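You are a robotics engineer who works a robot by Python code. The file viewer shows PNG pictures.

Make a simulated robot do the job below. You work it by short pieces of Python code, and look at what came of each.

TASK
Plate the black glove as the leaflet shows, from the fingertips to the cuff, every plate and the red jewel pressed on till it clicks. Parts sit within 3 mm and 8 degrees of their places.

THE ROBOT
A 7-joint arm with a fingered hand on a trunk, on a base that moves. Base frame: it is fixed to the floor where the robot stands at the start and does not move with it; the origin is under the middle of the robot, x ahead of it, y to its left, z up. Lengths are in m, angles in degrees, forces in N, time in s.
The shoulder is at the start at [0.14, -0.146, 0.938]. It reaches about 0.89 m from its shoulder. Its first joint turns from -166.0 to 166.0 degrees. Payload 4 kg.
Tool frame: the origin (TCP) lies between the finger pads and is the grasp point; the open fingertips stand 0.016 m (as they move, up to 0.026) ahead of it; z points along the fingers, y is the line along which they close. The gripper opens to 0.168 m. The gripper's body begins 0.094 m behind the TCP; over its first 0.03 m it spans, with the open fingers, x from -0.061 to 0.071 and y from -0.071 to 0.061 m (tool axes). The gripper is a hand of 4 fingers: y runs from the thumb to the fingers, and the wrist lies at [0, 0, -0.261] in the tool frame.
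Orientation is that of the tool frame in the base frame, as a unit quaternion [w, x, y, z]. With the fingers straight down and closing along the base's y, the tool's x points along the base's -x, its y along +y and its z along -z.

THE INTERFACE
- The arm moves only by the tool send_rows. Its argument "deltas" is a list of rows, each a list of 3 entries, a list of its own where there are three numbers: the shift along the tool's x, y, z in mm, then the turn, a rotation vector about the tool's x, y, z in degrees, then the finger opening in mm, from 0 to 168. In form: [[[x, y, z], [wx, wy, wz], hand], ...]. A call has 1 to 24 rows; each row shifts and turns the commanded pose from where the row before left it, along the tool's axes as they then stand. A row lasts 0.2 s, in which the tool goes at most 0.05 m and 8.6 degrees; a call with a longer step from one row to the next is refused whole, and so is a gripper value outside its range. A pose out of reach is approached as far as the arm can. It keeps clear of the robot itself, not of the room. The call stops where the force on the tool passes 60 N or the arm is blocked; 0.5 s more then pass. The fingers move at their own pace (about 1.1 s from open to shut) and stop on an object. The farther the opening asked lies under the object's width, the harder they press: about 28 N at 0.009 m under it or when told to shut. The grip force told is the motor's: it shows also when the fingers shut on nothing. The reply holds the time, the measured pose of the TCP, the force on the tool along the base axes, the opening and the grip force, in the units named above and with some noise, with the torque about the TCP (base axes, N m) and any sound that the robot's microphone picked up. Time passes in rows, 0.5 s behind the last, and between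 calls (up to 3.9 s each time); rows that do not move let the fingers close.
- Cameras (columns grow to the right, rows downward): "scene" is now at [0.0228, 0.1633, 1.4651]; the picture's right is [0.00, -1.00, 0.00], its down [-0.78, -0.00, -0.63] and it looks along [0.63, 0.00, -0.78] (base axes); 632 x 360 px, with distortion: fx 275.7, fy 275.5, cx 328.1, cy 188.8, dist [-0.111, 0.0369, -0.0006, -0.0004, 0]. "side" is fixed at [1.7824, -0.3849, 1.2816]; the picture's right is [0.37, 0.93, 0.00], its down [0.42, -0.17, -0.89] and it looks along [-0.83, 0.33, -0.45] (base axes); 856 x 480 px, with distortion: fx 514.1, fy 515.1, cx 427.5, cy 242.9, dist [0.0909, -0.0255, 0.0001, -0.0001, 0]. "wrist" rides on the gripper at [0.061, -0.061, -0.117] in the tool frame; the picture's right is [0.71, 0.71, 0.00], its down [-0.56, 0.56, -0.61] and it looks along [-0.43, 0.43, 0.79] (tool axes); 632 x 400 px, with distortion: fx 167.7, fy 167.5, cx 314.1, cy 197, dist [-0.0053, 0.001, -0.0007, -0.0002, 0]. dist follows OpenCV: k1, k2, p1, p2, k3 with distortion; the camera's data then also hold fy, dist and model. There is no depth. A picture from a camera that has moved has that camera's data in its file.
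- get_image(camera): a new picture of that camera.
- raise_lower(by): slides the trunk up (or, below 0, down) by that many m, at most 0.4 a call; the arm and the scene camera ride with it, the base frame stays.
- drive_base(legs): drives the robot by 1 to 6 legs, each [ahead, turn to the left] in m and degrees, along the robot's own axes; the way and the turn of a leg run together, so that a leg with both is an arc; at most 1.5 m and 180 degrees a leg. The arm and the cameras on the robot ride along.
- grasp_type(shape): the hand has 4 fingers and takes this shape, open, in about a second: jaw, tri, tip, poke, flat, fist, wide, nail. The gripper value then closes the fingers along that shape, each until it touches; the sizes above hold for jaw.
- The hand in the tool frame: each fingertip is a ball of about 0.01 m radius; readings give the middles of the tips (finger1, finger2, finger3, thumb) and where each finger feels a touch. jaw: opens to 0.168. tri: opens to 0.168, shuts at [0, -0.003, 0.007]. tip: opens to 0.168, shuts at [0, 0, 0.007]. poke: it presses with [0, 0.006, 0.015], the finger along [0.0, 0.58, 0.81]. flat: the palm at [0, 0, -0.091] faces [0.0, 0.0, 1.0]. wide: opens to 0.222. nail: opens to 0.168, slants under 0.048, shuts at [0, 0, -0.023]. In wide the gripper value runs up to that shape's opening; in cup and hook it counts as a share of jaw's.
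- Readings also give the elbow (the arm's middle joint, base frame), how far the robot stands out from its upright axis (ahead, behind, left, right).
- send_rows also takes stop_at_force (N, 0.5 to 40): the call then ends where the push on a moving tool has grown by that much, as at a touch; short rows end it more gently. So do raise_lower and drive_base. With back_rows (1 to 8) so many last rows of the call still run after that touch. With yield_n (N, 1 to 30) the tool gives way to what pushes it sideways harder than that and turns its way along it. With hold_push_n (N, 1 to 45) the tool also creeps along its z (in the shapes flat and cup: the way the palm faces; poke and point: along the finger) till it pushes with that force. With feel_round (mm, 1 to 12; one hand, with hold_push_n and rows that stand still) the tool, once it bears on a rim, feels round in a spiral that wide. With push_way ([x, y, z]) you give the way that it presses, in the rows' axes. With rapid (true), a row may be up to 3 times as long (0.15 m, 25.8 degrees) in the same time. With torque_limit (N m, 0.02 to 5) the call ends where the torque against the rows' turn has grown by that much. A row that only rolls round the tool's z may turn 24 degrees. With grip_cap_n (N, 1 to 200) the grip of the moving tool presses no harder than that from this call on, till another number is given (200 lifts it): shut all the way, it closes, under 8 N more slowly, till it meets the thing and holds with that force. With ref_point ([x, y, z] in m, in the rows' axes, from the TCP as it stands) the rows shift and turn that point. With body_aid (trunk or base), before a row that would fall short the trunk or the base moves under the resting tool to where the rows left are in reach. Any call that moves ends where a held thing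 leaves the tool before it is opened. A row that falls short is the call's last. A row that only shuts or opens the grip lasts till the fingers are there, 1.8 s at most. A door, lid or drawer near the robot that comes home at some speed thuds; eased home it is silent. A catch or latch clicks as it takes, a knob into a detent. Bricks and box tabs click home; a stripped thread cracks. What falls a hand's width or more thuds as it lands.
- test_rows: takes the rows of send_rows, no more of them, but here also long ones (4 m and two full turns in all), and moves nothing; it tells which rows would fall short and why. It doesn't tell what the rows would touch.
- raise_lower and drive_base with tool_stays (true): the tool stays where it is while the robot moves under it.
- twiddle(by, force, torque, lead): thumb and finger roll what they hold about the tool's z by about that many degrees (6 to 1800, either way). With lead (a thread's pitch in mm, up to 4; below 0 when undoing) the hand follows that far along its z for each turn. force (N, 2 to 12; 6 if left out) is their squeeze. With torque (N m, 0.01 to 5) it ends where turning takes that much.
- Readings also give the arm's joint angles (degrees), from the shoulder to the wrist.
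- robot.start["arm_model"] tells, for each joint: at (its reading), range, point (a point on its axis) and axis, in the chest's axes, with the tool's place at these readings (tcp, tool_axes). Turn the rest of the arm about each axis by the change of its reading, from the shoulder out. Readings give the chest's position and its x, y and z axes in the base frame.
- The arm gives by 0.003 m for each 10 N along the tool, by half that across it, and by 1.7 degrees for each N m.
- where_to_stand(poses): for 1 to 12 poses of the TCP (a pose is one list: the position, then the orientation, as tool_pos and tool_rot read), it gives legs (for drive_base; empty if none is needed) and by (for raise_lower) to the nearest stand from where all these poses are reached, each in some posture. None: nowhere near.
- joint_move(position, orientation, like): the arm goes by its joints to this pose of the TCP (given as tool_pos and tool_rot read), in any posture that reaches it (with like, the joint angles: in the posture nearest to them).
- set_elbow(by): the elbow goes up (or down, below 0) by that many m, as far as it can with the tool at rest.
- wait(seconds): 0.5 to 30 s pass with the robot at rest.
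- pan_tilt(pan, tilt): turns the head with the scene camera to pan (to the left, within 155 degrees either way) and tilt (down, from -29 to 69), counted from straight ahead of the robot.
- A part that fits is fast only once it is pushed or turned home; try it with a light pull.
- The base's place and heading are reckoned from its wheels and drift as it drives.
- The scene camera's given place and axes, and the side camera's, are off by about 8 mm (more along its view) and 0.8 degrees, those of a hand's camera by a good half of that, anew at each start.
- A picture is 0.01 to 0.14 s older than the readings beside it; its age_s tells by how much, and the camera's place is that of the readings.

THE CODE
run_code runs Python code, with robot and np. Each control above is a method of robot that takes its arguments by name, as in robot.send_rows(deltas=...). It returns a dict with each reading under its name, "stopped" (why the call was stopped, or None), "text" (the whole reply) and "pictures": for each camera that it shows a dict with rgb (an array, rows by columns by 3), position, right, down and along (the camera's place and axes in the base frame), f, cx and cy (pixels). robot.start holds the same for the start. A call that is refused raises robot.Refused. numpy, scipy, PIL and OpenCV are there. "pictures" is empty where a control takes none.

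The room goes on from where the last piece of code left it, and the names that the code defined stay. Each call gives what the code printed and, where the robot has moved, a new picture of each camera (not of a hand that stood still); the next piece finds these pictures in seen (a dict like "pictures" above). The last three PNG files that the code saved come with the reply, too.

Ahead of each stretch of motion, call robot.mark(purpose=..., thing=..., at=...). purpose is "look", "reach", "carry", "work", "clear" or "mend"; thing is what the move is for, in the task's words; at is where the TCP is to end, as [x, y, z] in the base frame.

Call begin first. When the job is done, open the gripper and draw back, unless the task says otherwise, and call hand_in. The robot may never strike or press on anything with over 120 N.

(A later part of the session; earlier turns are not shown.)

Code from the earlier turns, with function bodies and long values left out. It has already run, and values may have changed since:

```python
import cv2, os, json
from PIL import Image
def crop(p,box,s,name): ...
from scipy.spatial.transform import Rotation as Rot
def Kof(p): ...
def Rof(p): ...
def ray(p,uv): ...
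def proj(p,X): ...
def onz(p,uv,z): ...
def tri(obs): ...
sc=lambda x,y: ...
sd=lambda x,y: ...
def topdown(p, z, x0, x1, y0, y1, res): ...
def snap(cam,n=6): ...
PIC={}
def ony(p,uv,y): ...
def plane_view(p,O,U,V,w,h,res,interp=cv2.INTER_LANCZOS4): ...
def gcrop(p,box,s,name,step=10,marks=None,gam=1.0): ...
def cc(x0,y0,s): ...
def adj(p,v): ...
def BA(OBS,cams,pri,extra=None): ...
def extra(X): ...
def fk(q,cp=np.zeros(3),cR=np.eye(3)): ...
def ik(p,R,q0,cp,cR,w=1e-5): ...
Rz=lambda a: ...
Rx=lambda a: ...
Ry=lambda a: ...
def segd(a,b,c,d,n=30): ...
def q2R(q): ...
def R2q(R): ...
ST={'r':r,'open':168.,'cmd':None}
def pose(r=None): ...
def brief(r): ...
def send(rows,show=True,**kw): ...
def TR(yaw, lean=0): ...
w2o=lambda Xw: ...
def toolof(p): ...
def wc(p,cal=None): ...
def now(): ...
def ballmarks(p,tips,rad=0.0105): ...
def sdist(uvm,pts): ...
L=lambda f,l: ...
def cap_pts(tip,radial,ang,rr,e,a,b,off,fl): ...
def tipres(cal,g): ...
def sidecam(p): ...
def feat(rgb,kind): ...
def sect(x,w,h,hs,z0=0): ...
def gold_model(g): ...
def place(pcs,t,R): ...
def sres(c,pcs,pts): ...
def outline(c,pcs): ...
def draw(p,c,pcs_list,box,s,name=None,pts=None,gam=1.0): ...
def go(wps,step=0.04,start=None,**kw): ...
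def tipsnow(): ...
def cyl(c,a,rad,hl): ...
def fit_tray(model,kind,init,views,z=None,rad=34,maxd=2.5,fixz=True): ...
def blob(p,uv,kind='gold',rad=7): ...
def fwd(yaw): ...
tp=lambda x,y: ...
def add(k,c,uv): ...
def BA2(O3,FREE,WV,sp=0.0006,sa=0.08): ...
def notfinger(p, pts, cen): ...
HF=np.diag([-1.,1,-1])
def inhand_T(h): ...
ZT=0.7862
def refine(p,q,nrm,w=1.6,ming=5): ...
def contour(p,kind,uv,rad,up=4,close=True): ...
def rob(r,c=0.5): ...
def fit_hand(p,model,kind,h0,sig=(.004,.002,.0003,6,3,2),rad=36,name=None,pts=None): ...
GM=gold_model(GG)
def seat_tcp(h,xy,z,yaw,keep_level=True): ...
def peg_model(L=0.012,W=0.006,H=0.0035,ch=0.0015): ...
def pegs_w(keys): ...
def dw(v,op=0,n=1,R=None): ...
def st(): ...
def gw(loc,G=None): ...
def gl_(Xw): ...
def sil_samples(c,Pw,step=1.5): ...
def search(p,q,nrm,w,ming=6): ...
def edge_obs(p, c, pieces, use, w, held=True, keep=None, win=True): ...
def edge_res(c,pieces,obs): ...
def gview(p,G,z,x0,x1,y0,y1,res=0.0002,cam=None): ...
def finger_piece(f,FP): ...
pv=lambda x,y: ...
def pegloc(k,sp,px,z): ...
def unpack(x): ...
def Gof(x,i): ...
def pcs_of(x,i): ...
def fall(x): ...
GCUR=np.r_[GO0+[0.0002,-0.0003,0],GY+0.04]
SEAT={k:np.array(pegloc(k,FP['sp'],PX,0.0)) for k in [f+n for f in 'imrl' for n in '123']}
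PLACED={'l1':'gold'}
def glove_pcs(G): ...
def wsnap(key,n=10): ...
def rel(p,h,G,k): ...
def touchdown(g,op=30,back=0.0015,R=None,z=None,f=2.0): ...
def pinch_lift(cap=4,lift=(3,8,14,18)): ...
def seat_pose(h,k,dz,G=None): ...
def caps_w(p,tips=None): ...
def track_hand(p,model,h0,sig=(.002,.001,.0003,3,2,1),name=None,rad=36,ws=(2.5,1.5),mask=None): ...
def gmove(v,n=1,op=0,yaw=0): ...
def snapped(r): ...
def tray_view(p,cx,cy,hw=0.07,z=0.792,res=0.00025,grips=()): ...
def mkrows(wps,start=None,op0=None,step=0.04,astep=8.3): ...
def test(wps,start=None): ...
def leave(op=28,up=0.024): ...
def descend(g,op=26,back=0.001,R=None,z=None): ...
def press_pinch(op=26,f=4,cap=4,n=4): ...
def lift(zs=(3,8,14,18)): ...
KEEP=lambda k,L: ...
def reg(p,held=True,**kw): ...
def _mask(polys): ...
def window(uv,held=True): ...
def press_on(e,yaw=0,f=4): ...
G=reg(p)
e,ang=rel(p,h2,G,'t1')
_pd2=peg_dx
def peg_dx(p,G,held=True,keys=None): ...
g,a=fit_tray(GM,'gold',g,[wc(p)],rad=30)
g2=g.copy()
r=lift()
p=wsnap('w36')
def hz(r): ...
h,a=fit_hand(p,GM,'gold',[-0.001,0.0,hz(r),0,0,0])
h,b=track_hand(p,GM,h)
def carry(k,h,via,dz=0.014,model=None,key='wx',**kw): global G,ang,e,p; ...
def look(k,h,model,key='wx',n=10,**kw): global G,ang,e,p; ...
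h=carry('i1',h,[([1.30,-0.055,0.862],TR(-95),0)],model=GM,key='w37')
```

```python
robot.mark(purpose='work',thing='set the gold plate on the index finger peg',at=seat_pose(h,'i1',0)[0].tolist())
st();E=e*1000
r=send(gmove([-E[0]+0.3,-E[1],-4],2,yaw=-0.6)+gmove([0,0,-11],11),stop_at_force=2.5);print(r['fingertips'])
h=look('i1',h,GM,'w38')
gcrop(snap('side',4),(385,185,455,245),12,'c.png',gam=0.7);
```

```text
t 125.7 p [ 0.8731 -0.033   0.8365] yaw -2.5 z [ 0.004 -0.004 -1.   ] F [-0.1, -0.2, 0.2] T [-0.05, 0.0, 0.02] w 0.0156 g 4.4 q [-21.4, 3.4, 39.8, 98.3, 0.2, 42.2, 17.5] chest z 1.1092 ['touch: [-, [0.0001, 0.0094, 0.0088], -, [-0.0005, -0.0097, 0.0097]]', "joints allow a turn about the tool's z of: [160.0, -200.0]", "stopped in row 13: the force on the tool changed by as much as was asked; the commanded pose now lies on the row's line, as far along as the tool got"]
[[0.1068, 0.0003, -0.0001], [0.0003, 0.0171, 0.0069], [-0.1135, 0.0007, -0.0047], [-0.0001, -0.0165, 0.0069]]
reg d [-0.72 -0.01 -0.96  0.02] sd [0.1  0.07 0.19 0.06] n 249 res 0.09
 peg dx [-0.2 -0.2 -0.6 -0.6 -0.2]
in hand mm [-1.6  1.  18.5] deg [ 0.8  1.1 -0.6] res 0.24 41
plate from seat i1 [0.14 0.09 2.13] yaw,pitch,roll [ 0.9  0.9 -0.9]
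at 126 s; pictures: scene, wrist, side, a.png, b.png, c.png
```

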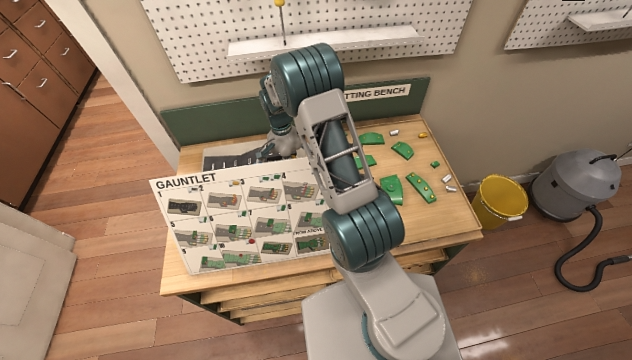

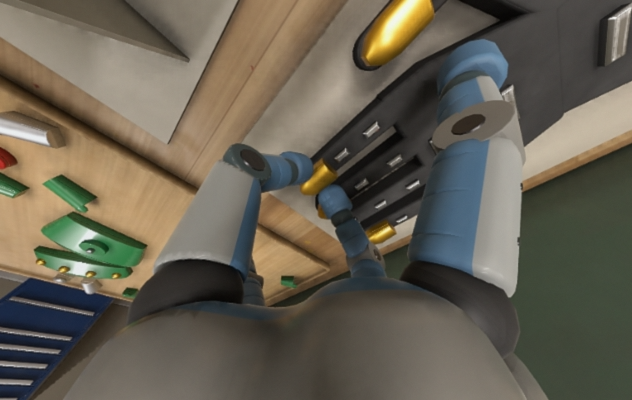

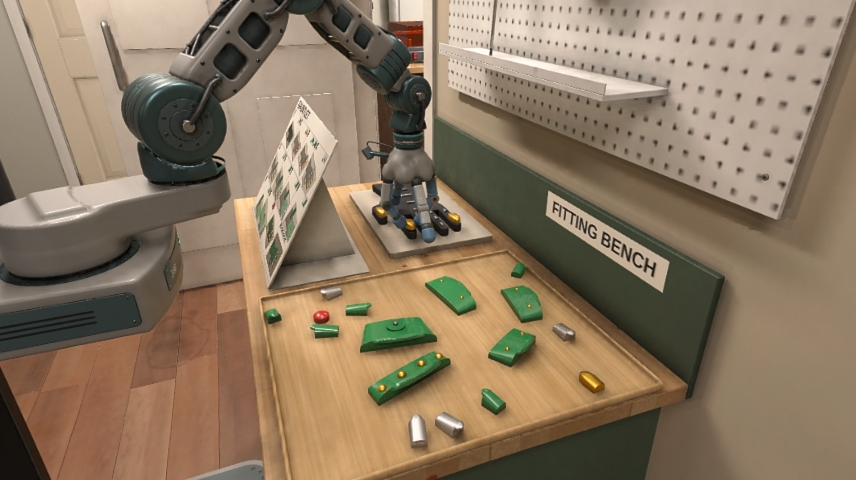

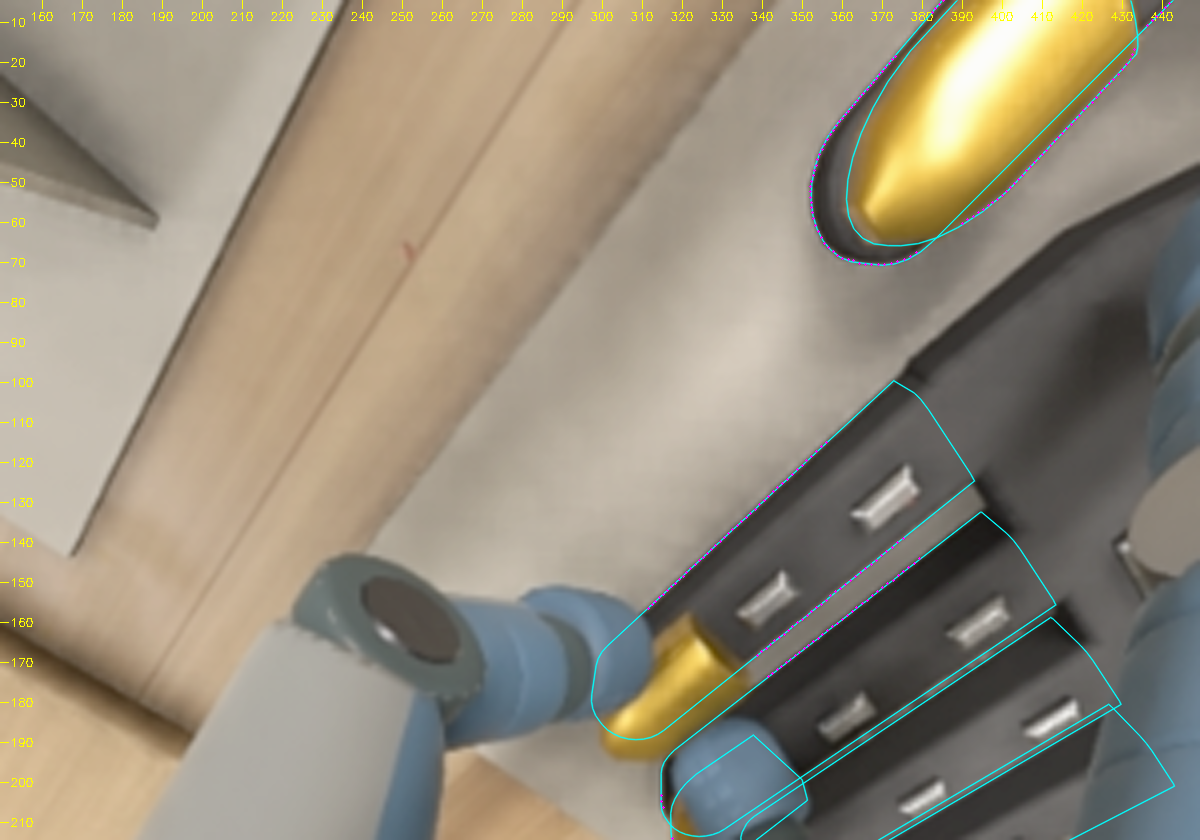

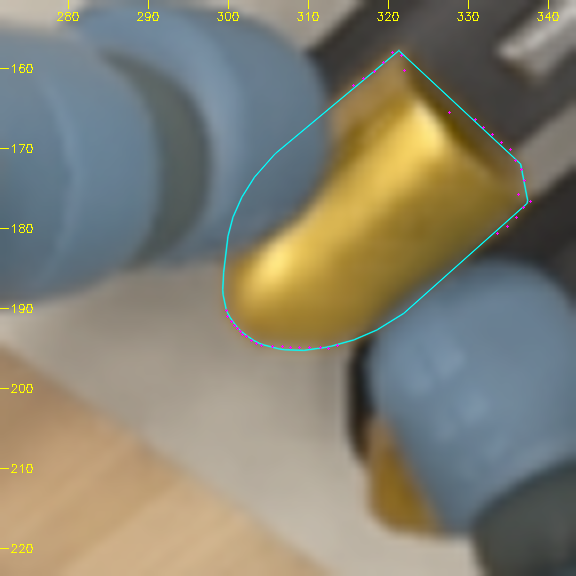

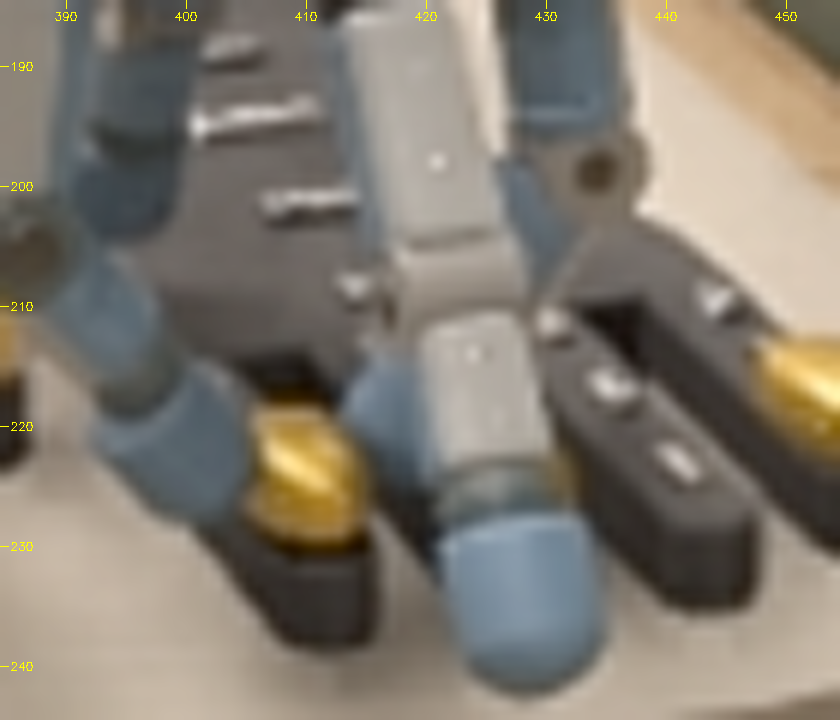

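```python
st();r=send(gmove([0,0,-5],5),stop_at_force=5);print(snapped(r),r['fingertips'])
h2=look('i1',h,GM,'w39',6)
```

```text
t 127.7 p [ 0.8738 -0.0333  0.8355] yaw -2.5 z [ 0.004 -0.004 -1.   ] F [0.7, -1.1, -1.1] T [0.0, 0.0, 0.0] w 0.0158 g 3.8 q [-21.4, 3.3, 40.1, 98.3, 0.2, 42.0, 17.4] chest z 1.1092 ['touch: [-, [0.0003, 0.0169, 0.0094], -, [0.0006, -0.0099, 0.0097]]', "joints allow a turn about the tool's z of: [160.0, -200.0]", 'heard: snap', "stopped in row 5: the force on the tool changed by as much as was asked; the commanded pose now lies on the row's line, as far along as the tool got"]
True [[0.1068, 0.0003, -0.0001], [0.0005, 0.017, 0.0063], [-0.1135, 0.0007, -0.0047], [-0.0001, -0.0165, 0.0069]]
reg d [-0.3  -0.7   0.49  0.  ] sd [0.1  0.07 0.18 0.06] n 255 res 0.08
 peg dx [-0.4 -0.2 -0.4 -0.3]
in hand mm [-1.7  1.  18.5] deg [ 1.1  1.5 -0.7] res 0.16 43
plate from seat i1 [ 0.36 -0.2   0.29] yaw,pitch,roll [ 1.2  1.1 -1. ]
at 128 s; pictures: scene, wrist, side, a.png, b.png
```

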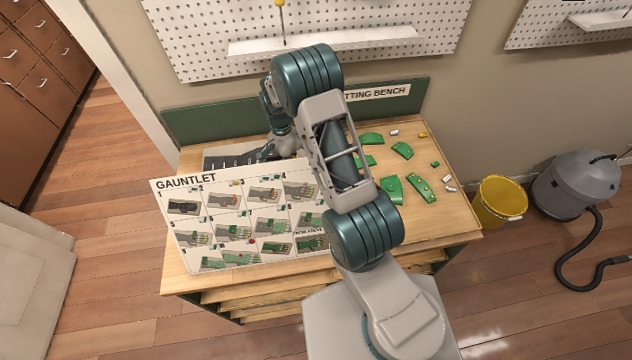

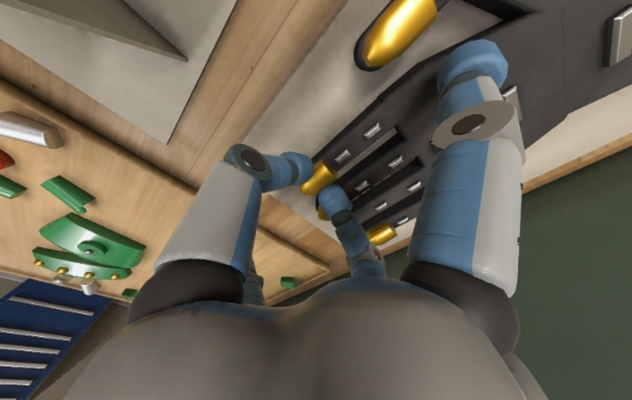

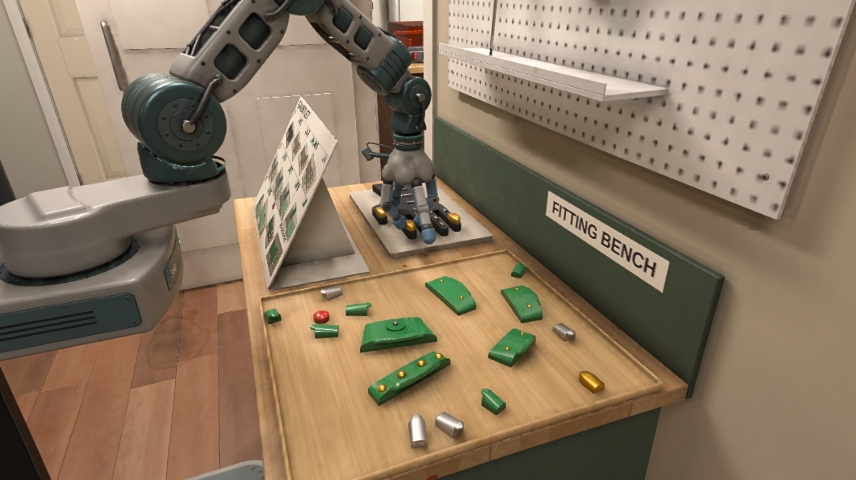

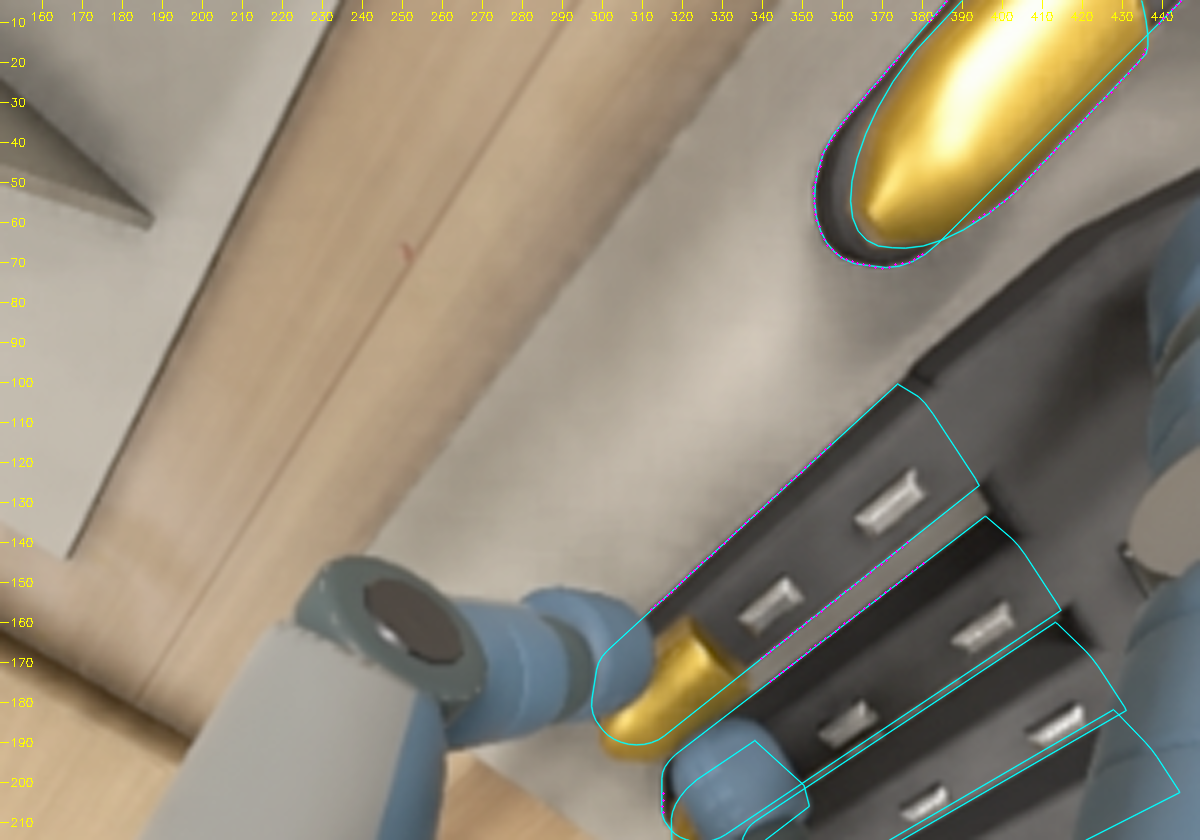

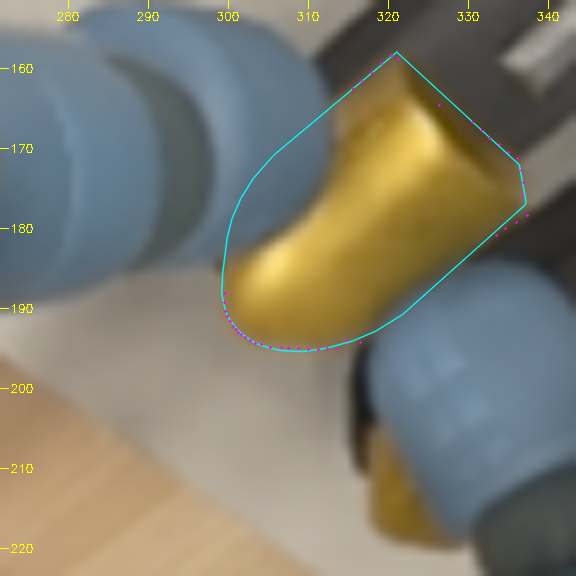

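```python
PLACED['i1']='gold'
def spare_view(p,g,hw=0.15,z=0.795,res=0.0004,op=24):
    im=tray_view(p,g[0],g[1],hw,z,res,[(g[0],g[1],g[2],op)])
    for dd in (-0.124,-0.107,0.107,0.124):
        q=np.r_[g[:2],0]+dd*fwd(g[2]);cv2.circle(im,(int((q[0]-g[0]+hw)/res),int((g[1]+hw-q[1])/res)),int(0.0115/res),(255,0,255),1)
    return im
g=np.array([1.3936,0.0273,-174.])
Image.fromarray(np.hstack([spare_view(wc(PIC['w36']),g),spare_view(sidecam(snap('side',3)),g)])).save('a.png')
p0=st()
W=[(p0+[0,0,0.028],ST['R'],24),([1.10,-0.05,0.866],TR(-70),24),([1.33,-0.02,0.858],TR(-165,3),24),([g[0],g[1],0.835],TR(g[2],4),24,0.02)]
test(W+[([g[0],g[1],0.802],TR(g[2],4),24)])
test(W[:3]+[([g[0],g[1],0.835],TR(g[2],0),24),([g[0],g[1],0.802],TR(g[2],0),24)])
```

```text
12 every row is in reach
8 every row is in reach
at 128 s; pictures: scene, wrist, side, a.png
```

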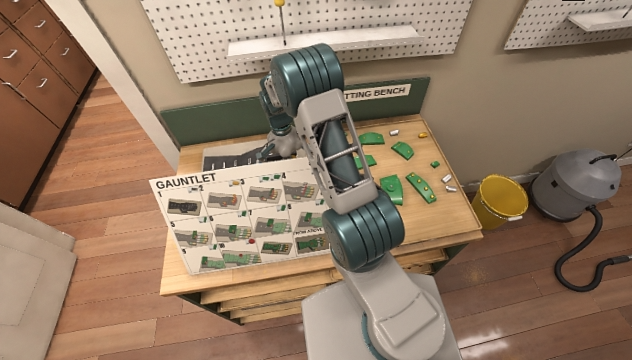

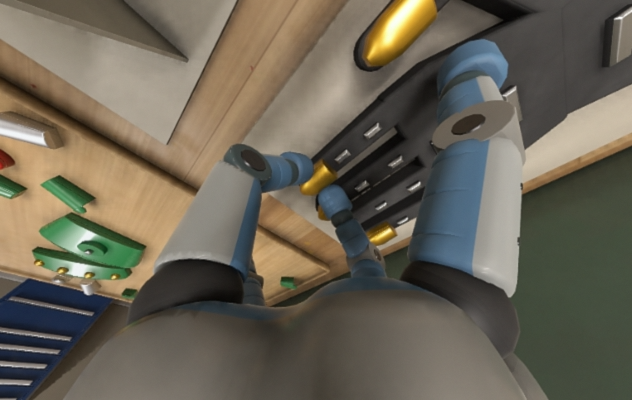

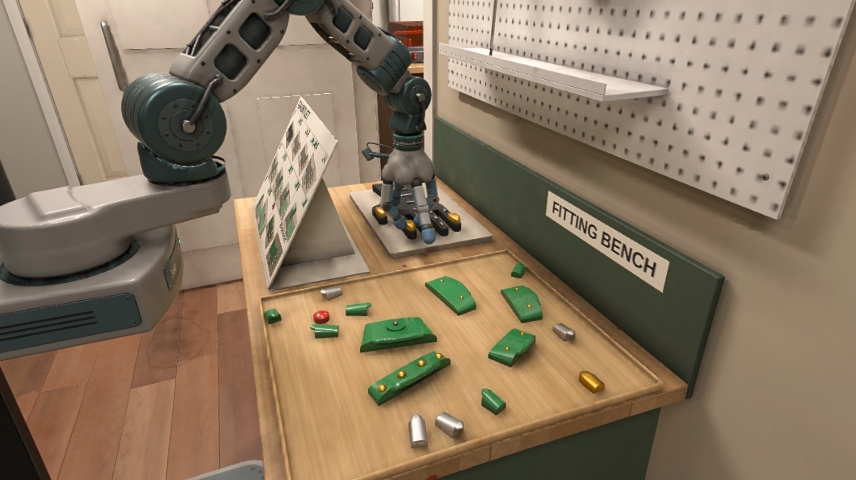

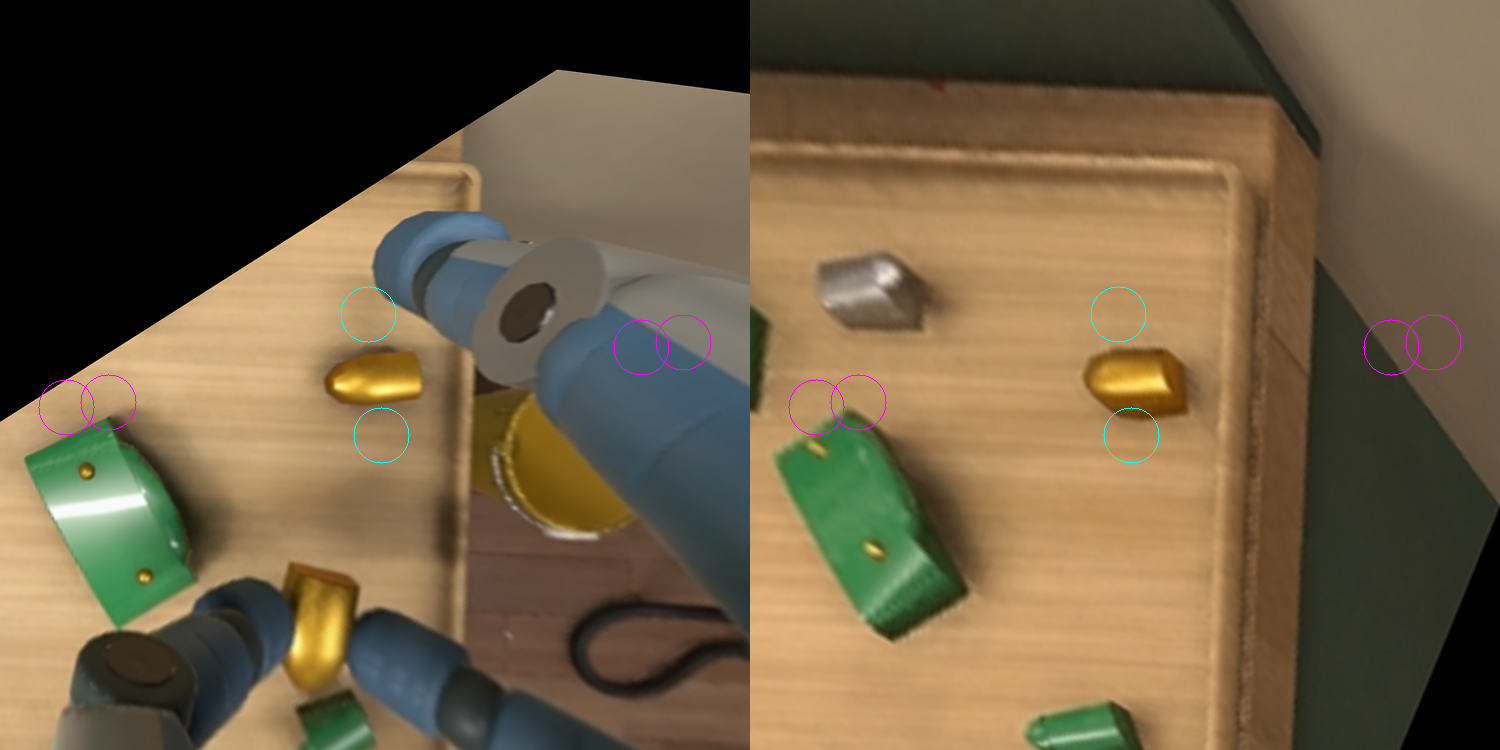

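```python
def leave(op=24,up=0.026,slide=0.004):
    p=st();R=ST['R']
    return [(p+[0,0,slide/2],R,0),(p+[0,0,slide],R,0),(p+[0,0,slide+0.005],R,op),(p+[0,0,up],R,op)]
robot.mark(purpose='clear',thing='the gold plate on the index finger',at=(st()+[0,0,0.026]).tolist())
r=go(leave(24))
robot.mark(purpose='reach',thing='the fifth gold fingertip plate',at=[g[0],g[1],0.805])
LEAN=2.5
r=go([([1.10,-0.05,0.866],TR(-70),24),([1.33,-0.02,0.858],TR(-165,2),24),([g[0],g[1],0.836],TR(-177,LEAN),24,0.02)])
p=wsnap('w40');g,a=fit_tray(GM,'gold',g,[wc(p)],rad=30);Image.fromarray(a).save('a.png')
```

```text
t 128.9 p [ 0.8722 -0.0337  0.8627] yaw -2.5 z [ 0.004 -0.002 -1.   ] F [0.5, -0.4, -0.1] T [0.01, 0.02, 0.01] w 0.023 g 0.2 q [-21.4, 3.3, 36.1, 98.4, 0.2, 45.7, 17.6] chest z 1.1092 ["joints allow a turn about the tool's z of: [160.0, -200.0]"]
  cam-pose [ 0.8729 -0.0336  0.8636] err mm [-1.2  0.1  2.4] deg [ 0.18  0.2  -0.04] rows 4
t 134.2 p [1.3707 0.0068 0.8413] yaw -172.3 z [ 0.037  0.011 -0.999] F [0.5, 0.4, -0.5] T [-0.03, 0.0, 0.03] w 0.0232 g 0.2 q [8.5, 22.4, 62.7, 53.5, 3.0, 62.1, 135.6] chest z 1.1092 ["joints allow a turn about the tool's z of: [40.0, -320.0]"]
t 135.0 p [1.3958 0.0259 0.8342] yaw -176.9 z [ 0.038  0.005 -0.999] F [0.0, -0.6, 0.5] T [0.01, -0.01, 0.01] w 0.0232 g 0.1 q [16.8, 12.4, 73.8, 33.8, 5.1, 71.0, 139.9] chest z 1.1093 ["joints allow a turn about the tool's z of: [50.0, -310.0]"]
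  cam-pose [1.3939 0.0265 0.8349] err mm [ 0.3 -0.8 -1.1] deg [ 0.11  0.33 -0.01] rows 26
fit [   1.3909    0.0265 -173.9341] med res 0.09
at 135 s; pictures: scene, wrist, side, a.png
```

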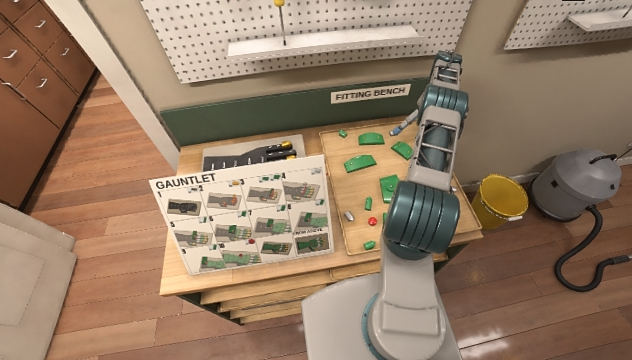

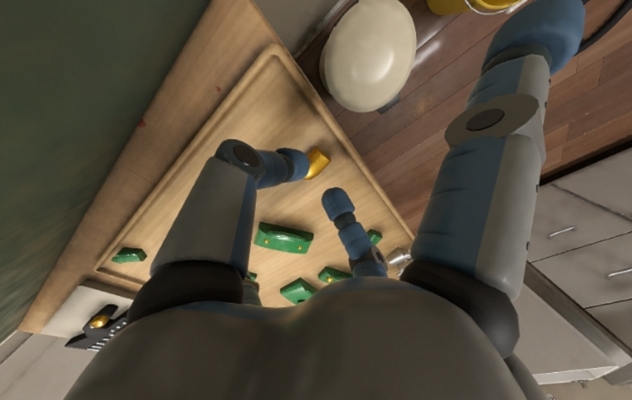

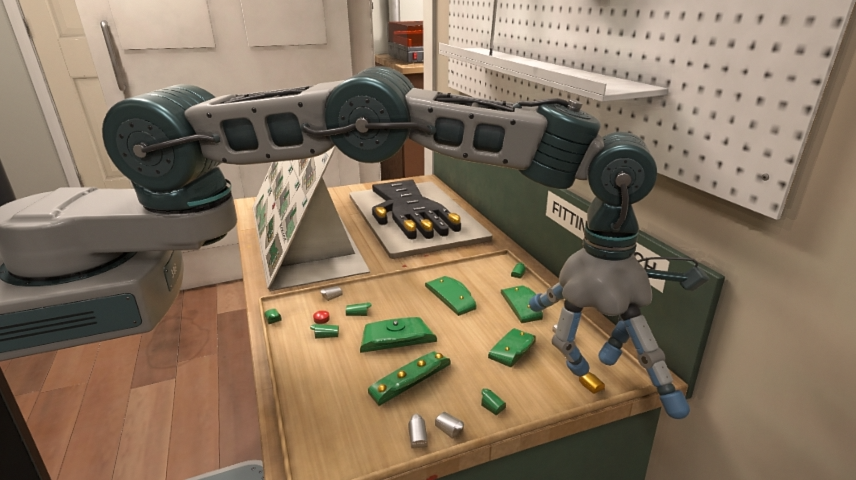

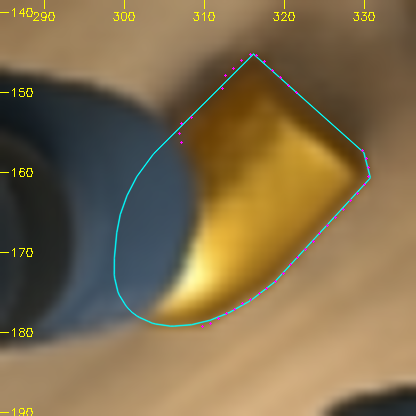

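```python
def h_world(g,zb=None):
    t,R=now();zb=ZT if zb is None else zb
    a=R.T@(np.r_[g[:2],zb]-t);Q=HF.T@R.T@Rz(g[2]);an=Rot.from_matrix(Q).as_euler('ZYX',degrees=True);return np.r_[a,an]
r=descend(g,24,back=0.0008,R=TR(-176.5,LEAN));r=press_pinch(24);h0=h_world(g);print(h0)
robot.mark(purpose='carry',thing='the fifth gold fingertip plate to the ring finger',at=gw(SEAT['r1']+[0,0,0.0185]).tolist())
r=lift()
p=wsnap('w41');h0[1]=0.0008;h0[2]=hz(r)
h,a=fit_hand(p,GM,'gold',h0);h,b=track_hand(p,GM,h);Image.fromarray(np.hstack([a,b])).save('a.png')
```

```text
t 136.4 p [1.3923 0.0263 0.8066] yaw -176.6 z [ 0.048  0.005 -0.999] F [-0.3, -0.3, 0.2] T [-0.02, 0.03, -0.01] w 0.0232 g 0.1 q [16.3, 12.6, 76.2, 34.8, 5.5, 67.3, 139.3] chest z 1.1092 ["joints allow a turn about the tool's z of: [40.0, -310.0]"]
  cam-pose [1.3931 0.0249 0.8065] err mm [ 1.4 -1.6 -0.3] deg [ 0.09 -0.19 -0.06] rows 5
t 138.3 p [1.3941 0.0252 0.8034] yaw -176.5 z [ 0.048  0.007 -0.999] F [1.0, 0.1, 2.9] T [-0.01, 0.02, 0.02] w 0.0171 g 4.1 q [16.4, 12.6, 76.6, 34.6, 5.3, 66.9, 139.5] chest z 1.1092 ['mean force: [-0.13, 0.18, 2.84]', 'touch: [-, [-0.0011, 0.0123, 0.011], -, [-0.0023, -0.0116, 0.0106]]', "joints allow a turn about the tool's z of: [40.0, -310.0]"]
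  tips [[0.1185, 0.0002, -0.0063], [0.0001, 0.0177, 0.0059], [-0.1174, -0.0003, -0.0064], [-0.0005, -0.0172, 0.0057]]
[-0.0033 -0.0015  0.0176  2.5631 -2.7472  0.0645]
t 139.6 p [1.392  0.0286 0.8465] yaw -176.6 z [ 0.048  0.005 -0.999] F [-0.3, -0.3, 0.2] T [0.0, 0.0, 0.02] w 0.017 g 4.3 q [16.6, 11.9, 72.2, 34.3, 6.8, 71.6, 138.4] chest z 1.1092 ['touch: [-, [-0.0006, 0.0109, 0.0085], -, [-0.0001, -0.0094, 0.0082]]', "joints allow a turn about the tool's z of: [50.0, -310.0]"]
  tips [[0.1069, -0.0002, 0.0002], [-0.0001, 0.018, 0.0063], [-0.1141, 0.0004, -0.0039], [-0.0005, -0.0172, 0.0057]]
in hand mm [-2.6  1.5 18.2] deg [ 2.6 -2.7 -0.1] res 0.13 66
in hand mm [-2.6  1.6 18.1] deg [ 2.5 -3.1 -0.1] res 0.12 54
at 140 s; pictures: scene, wrist, side, a.png
```

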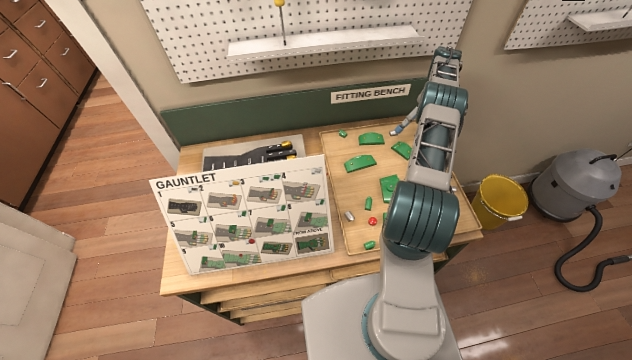

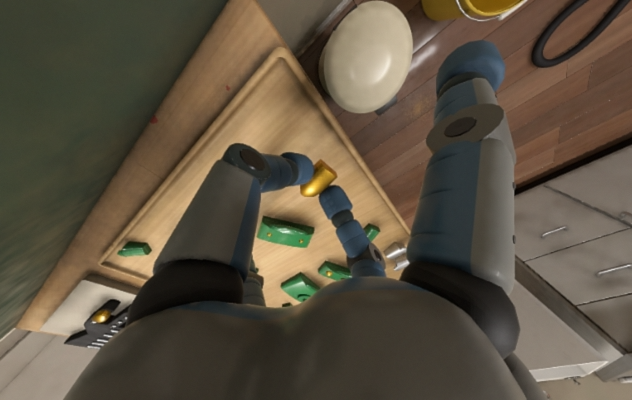

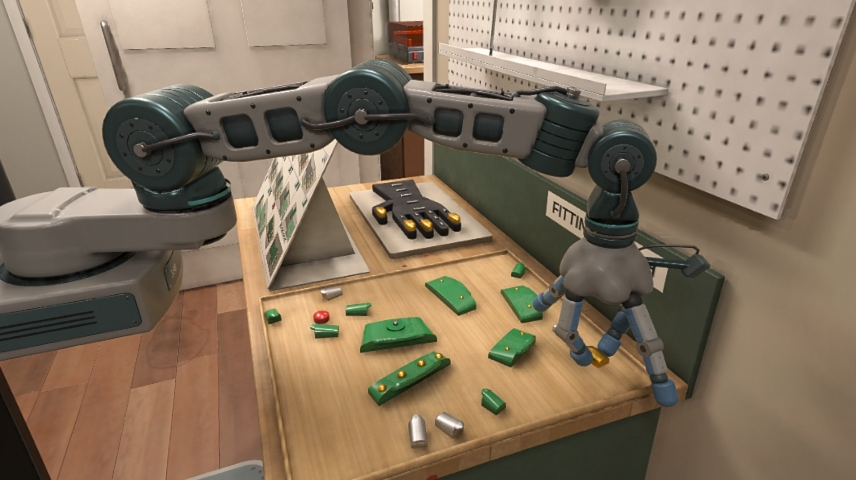

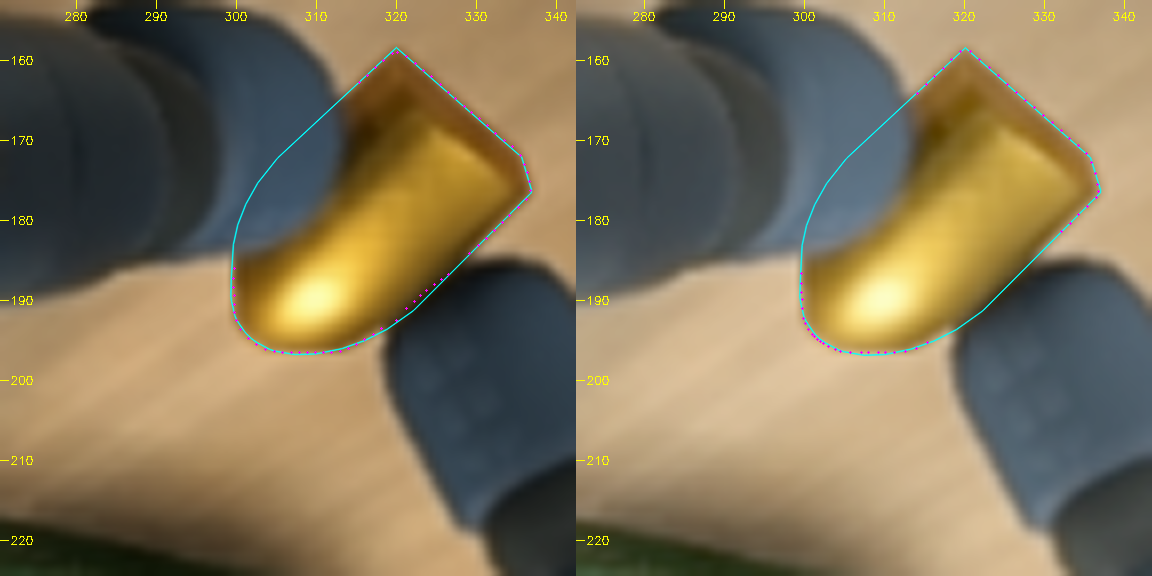

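```python
def seat_pose(h,k,dz,G=None):
    G=GCUR if G is None else G
    w=gw(SEAT[k],G);hh=np.array(h,float);hh[5]=0
    if abs(hh[4])<1.6: hh[4]=0
    a,B=inhand_T(hh);R=Rz(G[3])@B.T
    return w+[0,0,dz]-R@a,R
GCUR[:3]+=[-0.0005,-0.0003,0]
h=carry('r1',h,[([1.33,-0.02,0.862],TR(-165,2.5),0),([1.10,-0.03,0.866],TR(-75,2.5),0)],model=GM,key='w42')
```

```text
t 144.9 p [0.8929 0.0308 0.856 ] yaw -5.4 z [-0.056  0.003 -0.998] F [0.5, 0.6, -0.5] T [-0.01, 0.0, 0.0] w 0.0167 g 4.6 q [-15.3, 2.1, 47.1, 80.0, -5.1, 52.1, 19.5] chest z 1.1092 ['touch: [-, [-0.001, 0.0095, 0.0094], -, [-0.0004, -0.0098, 0.0093]]', "joints allow a turn about the tool's z of: [160.0, -200.0]"]
t 145.8 p [0.8866 0.0333 0.8474] yaw -5.4 z [-0.054  0.001 -0.999] F [-0.1, -0.1, 0.2] T [-0.01, 0.01, 0.01] w 0.0167 g 4.4 q [-15.7, 1.9, 48.8, 79.0, -5.1, 51.4, 20.1] chest z 1.1092 ['touch: [-, [-0.0013, 0.0092, 0.0092], -, [0.0, -0.0103, 0.0083]]', "joints allow a turn about the tool's z of: [160.0, -200.0]"]
  cam-pose [0.8879 0.0322 0.8473] err mm [-0.3 -3.1 -0.9] deg [-0.14  0.12 -0.39] rows 26
reg d [ 0.67 -0.83  0.18 -0.06] sd [0.16 0.05 0.12 0.09] n 368 res 0.06
 peg dx [-0.4 -0.4 -0.5 -0.3 -0.8 -0.6 -0.7 -0.5]
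in hand mm [-2.3  1.3 18.1] deg [ 2.4 -3.1 -0.1] res 0.27 51
plate from seat r1 [-0.81 -2.56 12.89] yaw,pitch,roll [-0.4  0.1 -0.2]
at 146 s; pictures: scene, wrist, side, a.png, b.png
```

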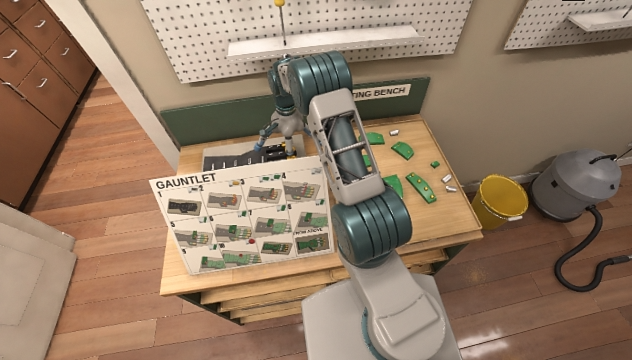

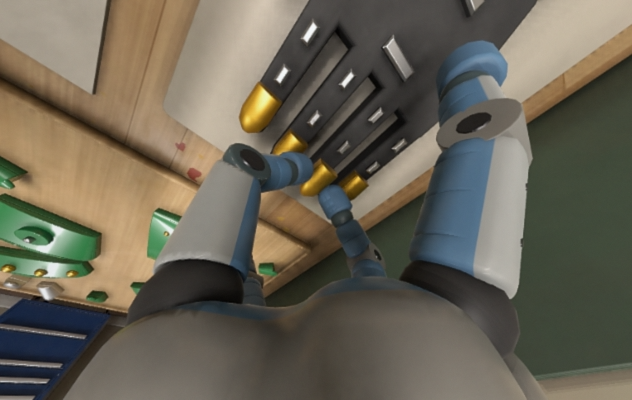

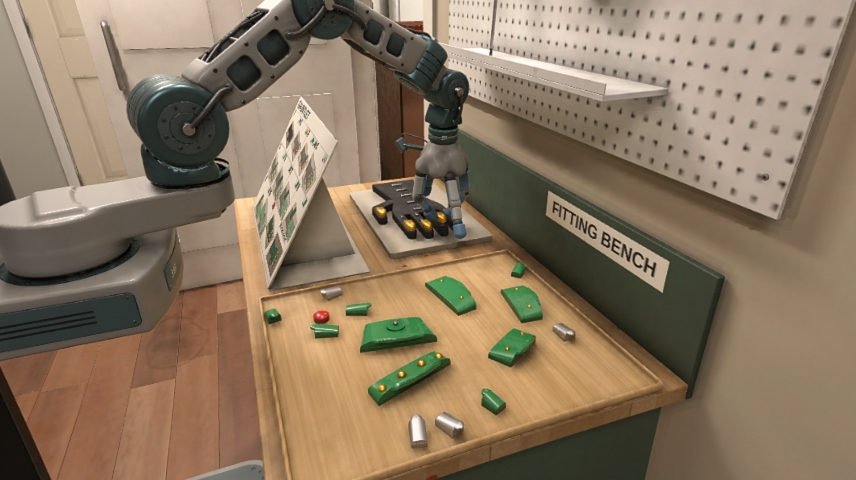

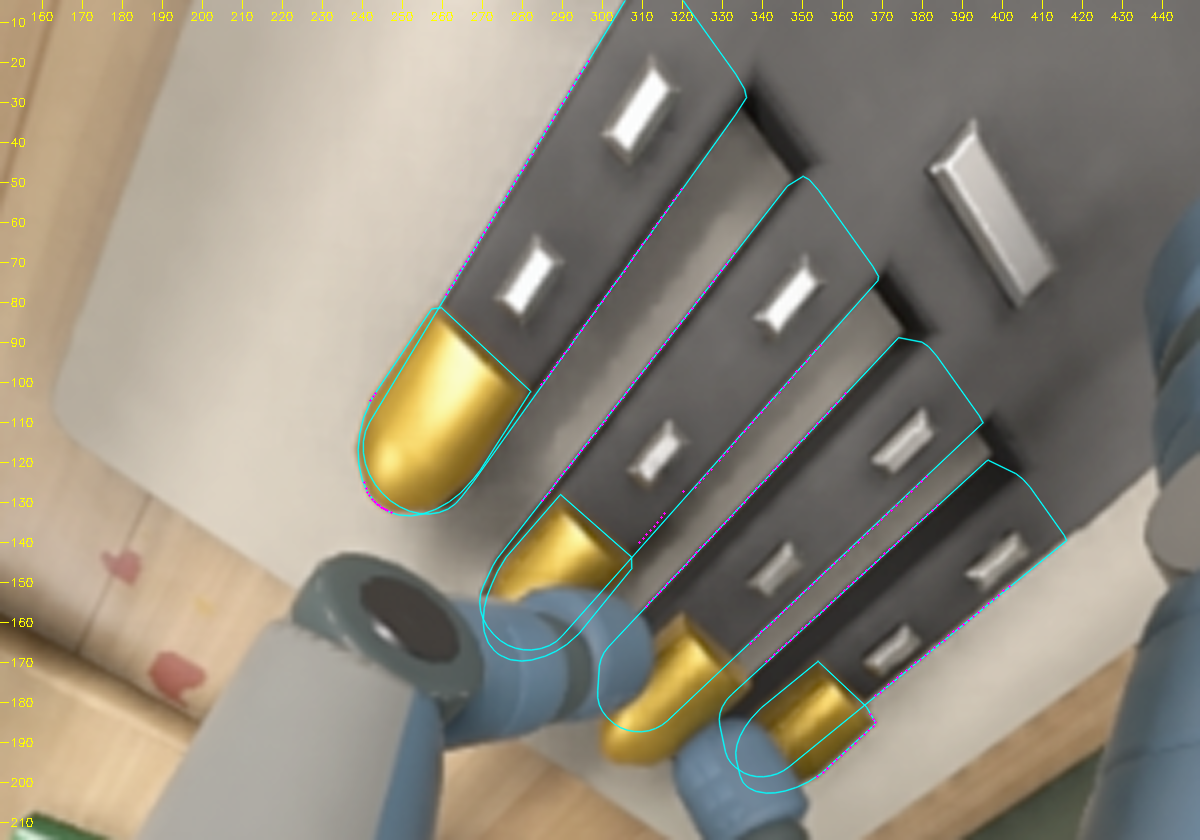

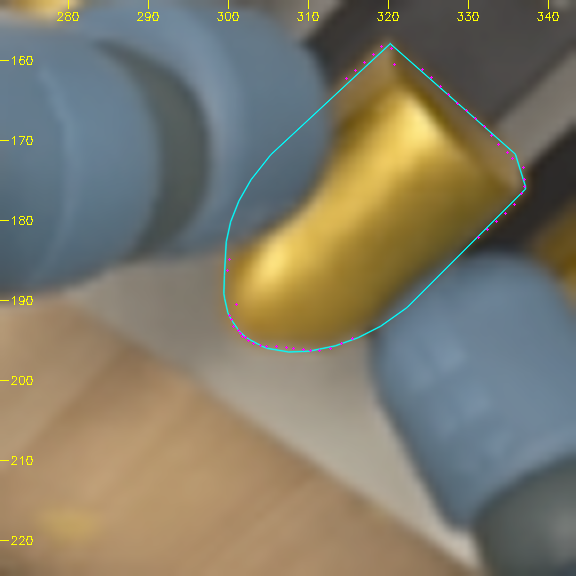

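```python
robot.mark(purpose='work',thing='press the gold plate onto the ring finger',at=seat_pose(h,'r1',0)[0].tolist())
def settle(e,ang,dz=6.5,n=2):
    st();E=np.array(e)*1000
    return send(gmove([-E[0],-E[1],-(E[2]-dz)*0.4],1,yaw=-ang[0]*0.7)+gmove([0,0,-(E[2]-dz)*0.6],n))
r=settle(e,ang);h=look('r1',h,GM,'w43',8)
def press_on(e,f=5,extra=3.5):
    st();E=np.array(e)*1000;k=np.where(np.abs(E[:2])>0.3,1,0)
    n=int(np.ceil(E[2]+extra))
    r=send(gmove([-E[0]*k[0],-E[1]*k[1],-0.5],1)+gmove([0,0,-n],n),stop_at_force=f);print('SNAP' if snapped(r) else 'NO SNAP',r['fingertips']);return r
if np.abs(e[:2]).max()<0.002:
    r=press_on(e);h2=look('r1',h,GM,'w44',6)
```

```text
t 146.8 p [0.8889 0.0366 0.8406] yaw -5.4 z [-0.054  0.001 -0.999] F [-0.1, -0.8, 0.3] T [0.04, 0.01, -0.01] w 0.0167 g 3.7 q [-15.5, 2.0, 50.3, 77.7, -5.0, 51.1, 19.8] chest z 1.1092 ['touch: [-, [-0.0011, 0.0096, 0.0088], -, [0.0, -0.01, 0.0092]]', "joints allow a turn about the tool's z of: [160.0, -200.0]"]
reg d [-0.55  0.03 -0.09  0.05] sd [0.16 0.05 0.1  0.08] n 397 res 0.07
 peg dx [-0.5 -0.7 -0.3 -0.8 -0.7 -0.7 -0.7]
in hand mm [-2.3  1.3 18.1] deg [ 2.7 -3.  -0.1] res 0.26 45
plate from seat r1 [0.71 0.82 5.77] yaw,pitch,roll [-0.   0.3 -0.1]
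t 149.1 p [0.8879 0.0371 0.8362] yaw -5.0 z [-0.05   0.002 -0.999] F [-1.4, 0.2, 0.0] T [-0.01, 0.01, 0.02] w 0.0169 g 4.2 q [-15.5, 1.8, 50.7, 77.7, -4.6, 50.9, 19.4] chest z 1.1092 ['touch: [-, [-0.0018, 0.0101, 0.0088], -, [-0.0001, -0.0134, 0.0094]]', "joints allow a turn about the tool's z of: [160.0, -200.0]", "stopped in row 9: the force on the tool changed by as much as was asked; the commanded pose now lies on the row's line, as far along as the tool got"]
NO SNAP [[0.1069, -0.0002, 0.0002], [-0.0002, 0.018, 0.0059], [-0.1141, 0.0004, -0.0039], [0.0003, -0.0156, 0.006]]
reg d [ 0.08  0.43  1.08 -0.01] sd [0.15 0.04 0.09 0.08] n 415 res 0.07
 peg dx [-0.5 -0.6 -0.7 -0.5 -0.5 -0.4 -0.7]
in hand mm [-2.   1.5 18.1] deg [ 2.5 -2.8 -0.1] res 0.23 39
plate from seat r1 [0.51 0.4  1.98] yaw,pitch,roll [ 0.   0.2 -0.3]
at 149 s; pictures: scene, wrist, side, a.png, b.png
```

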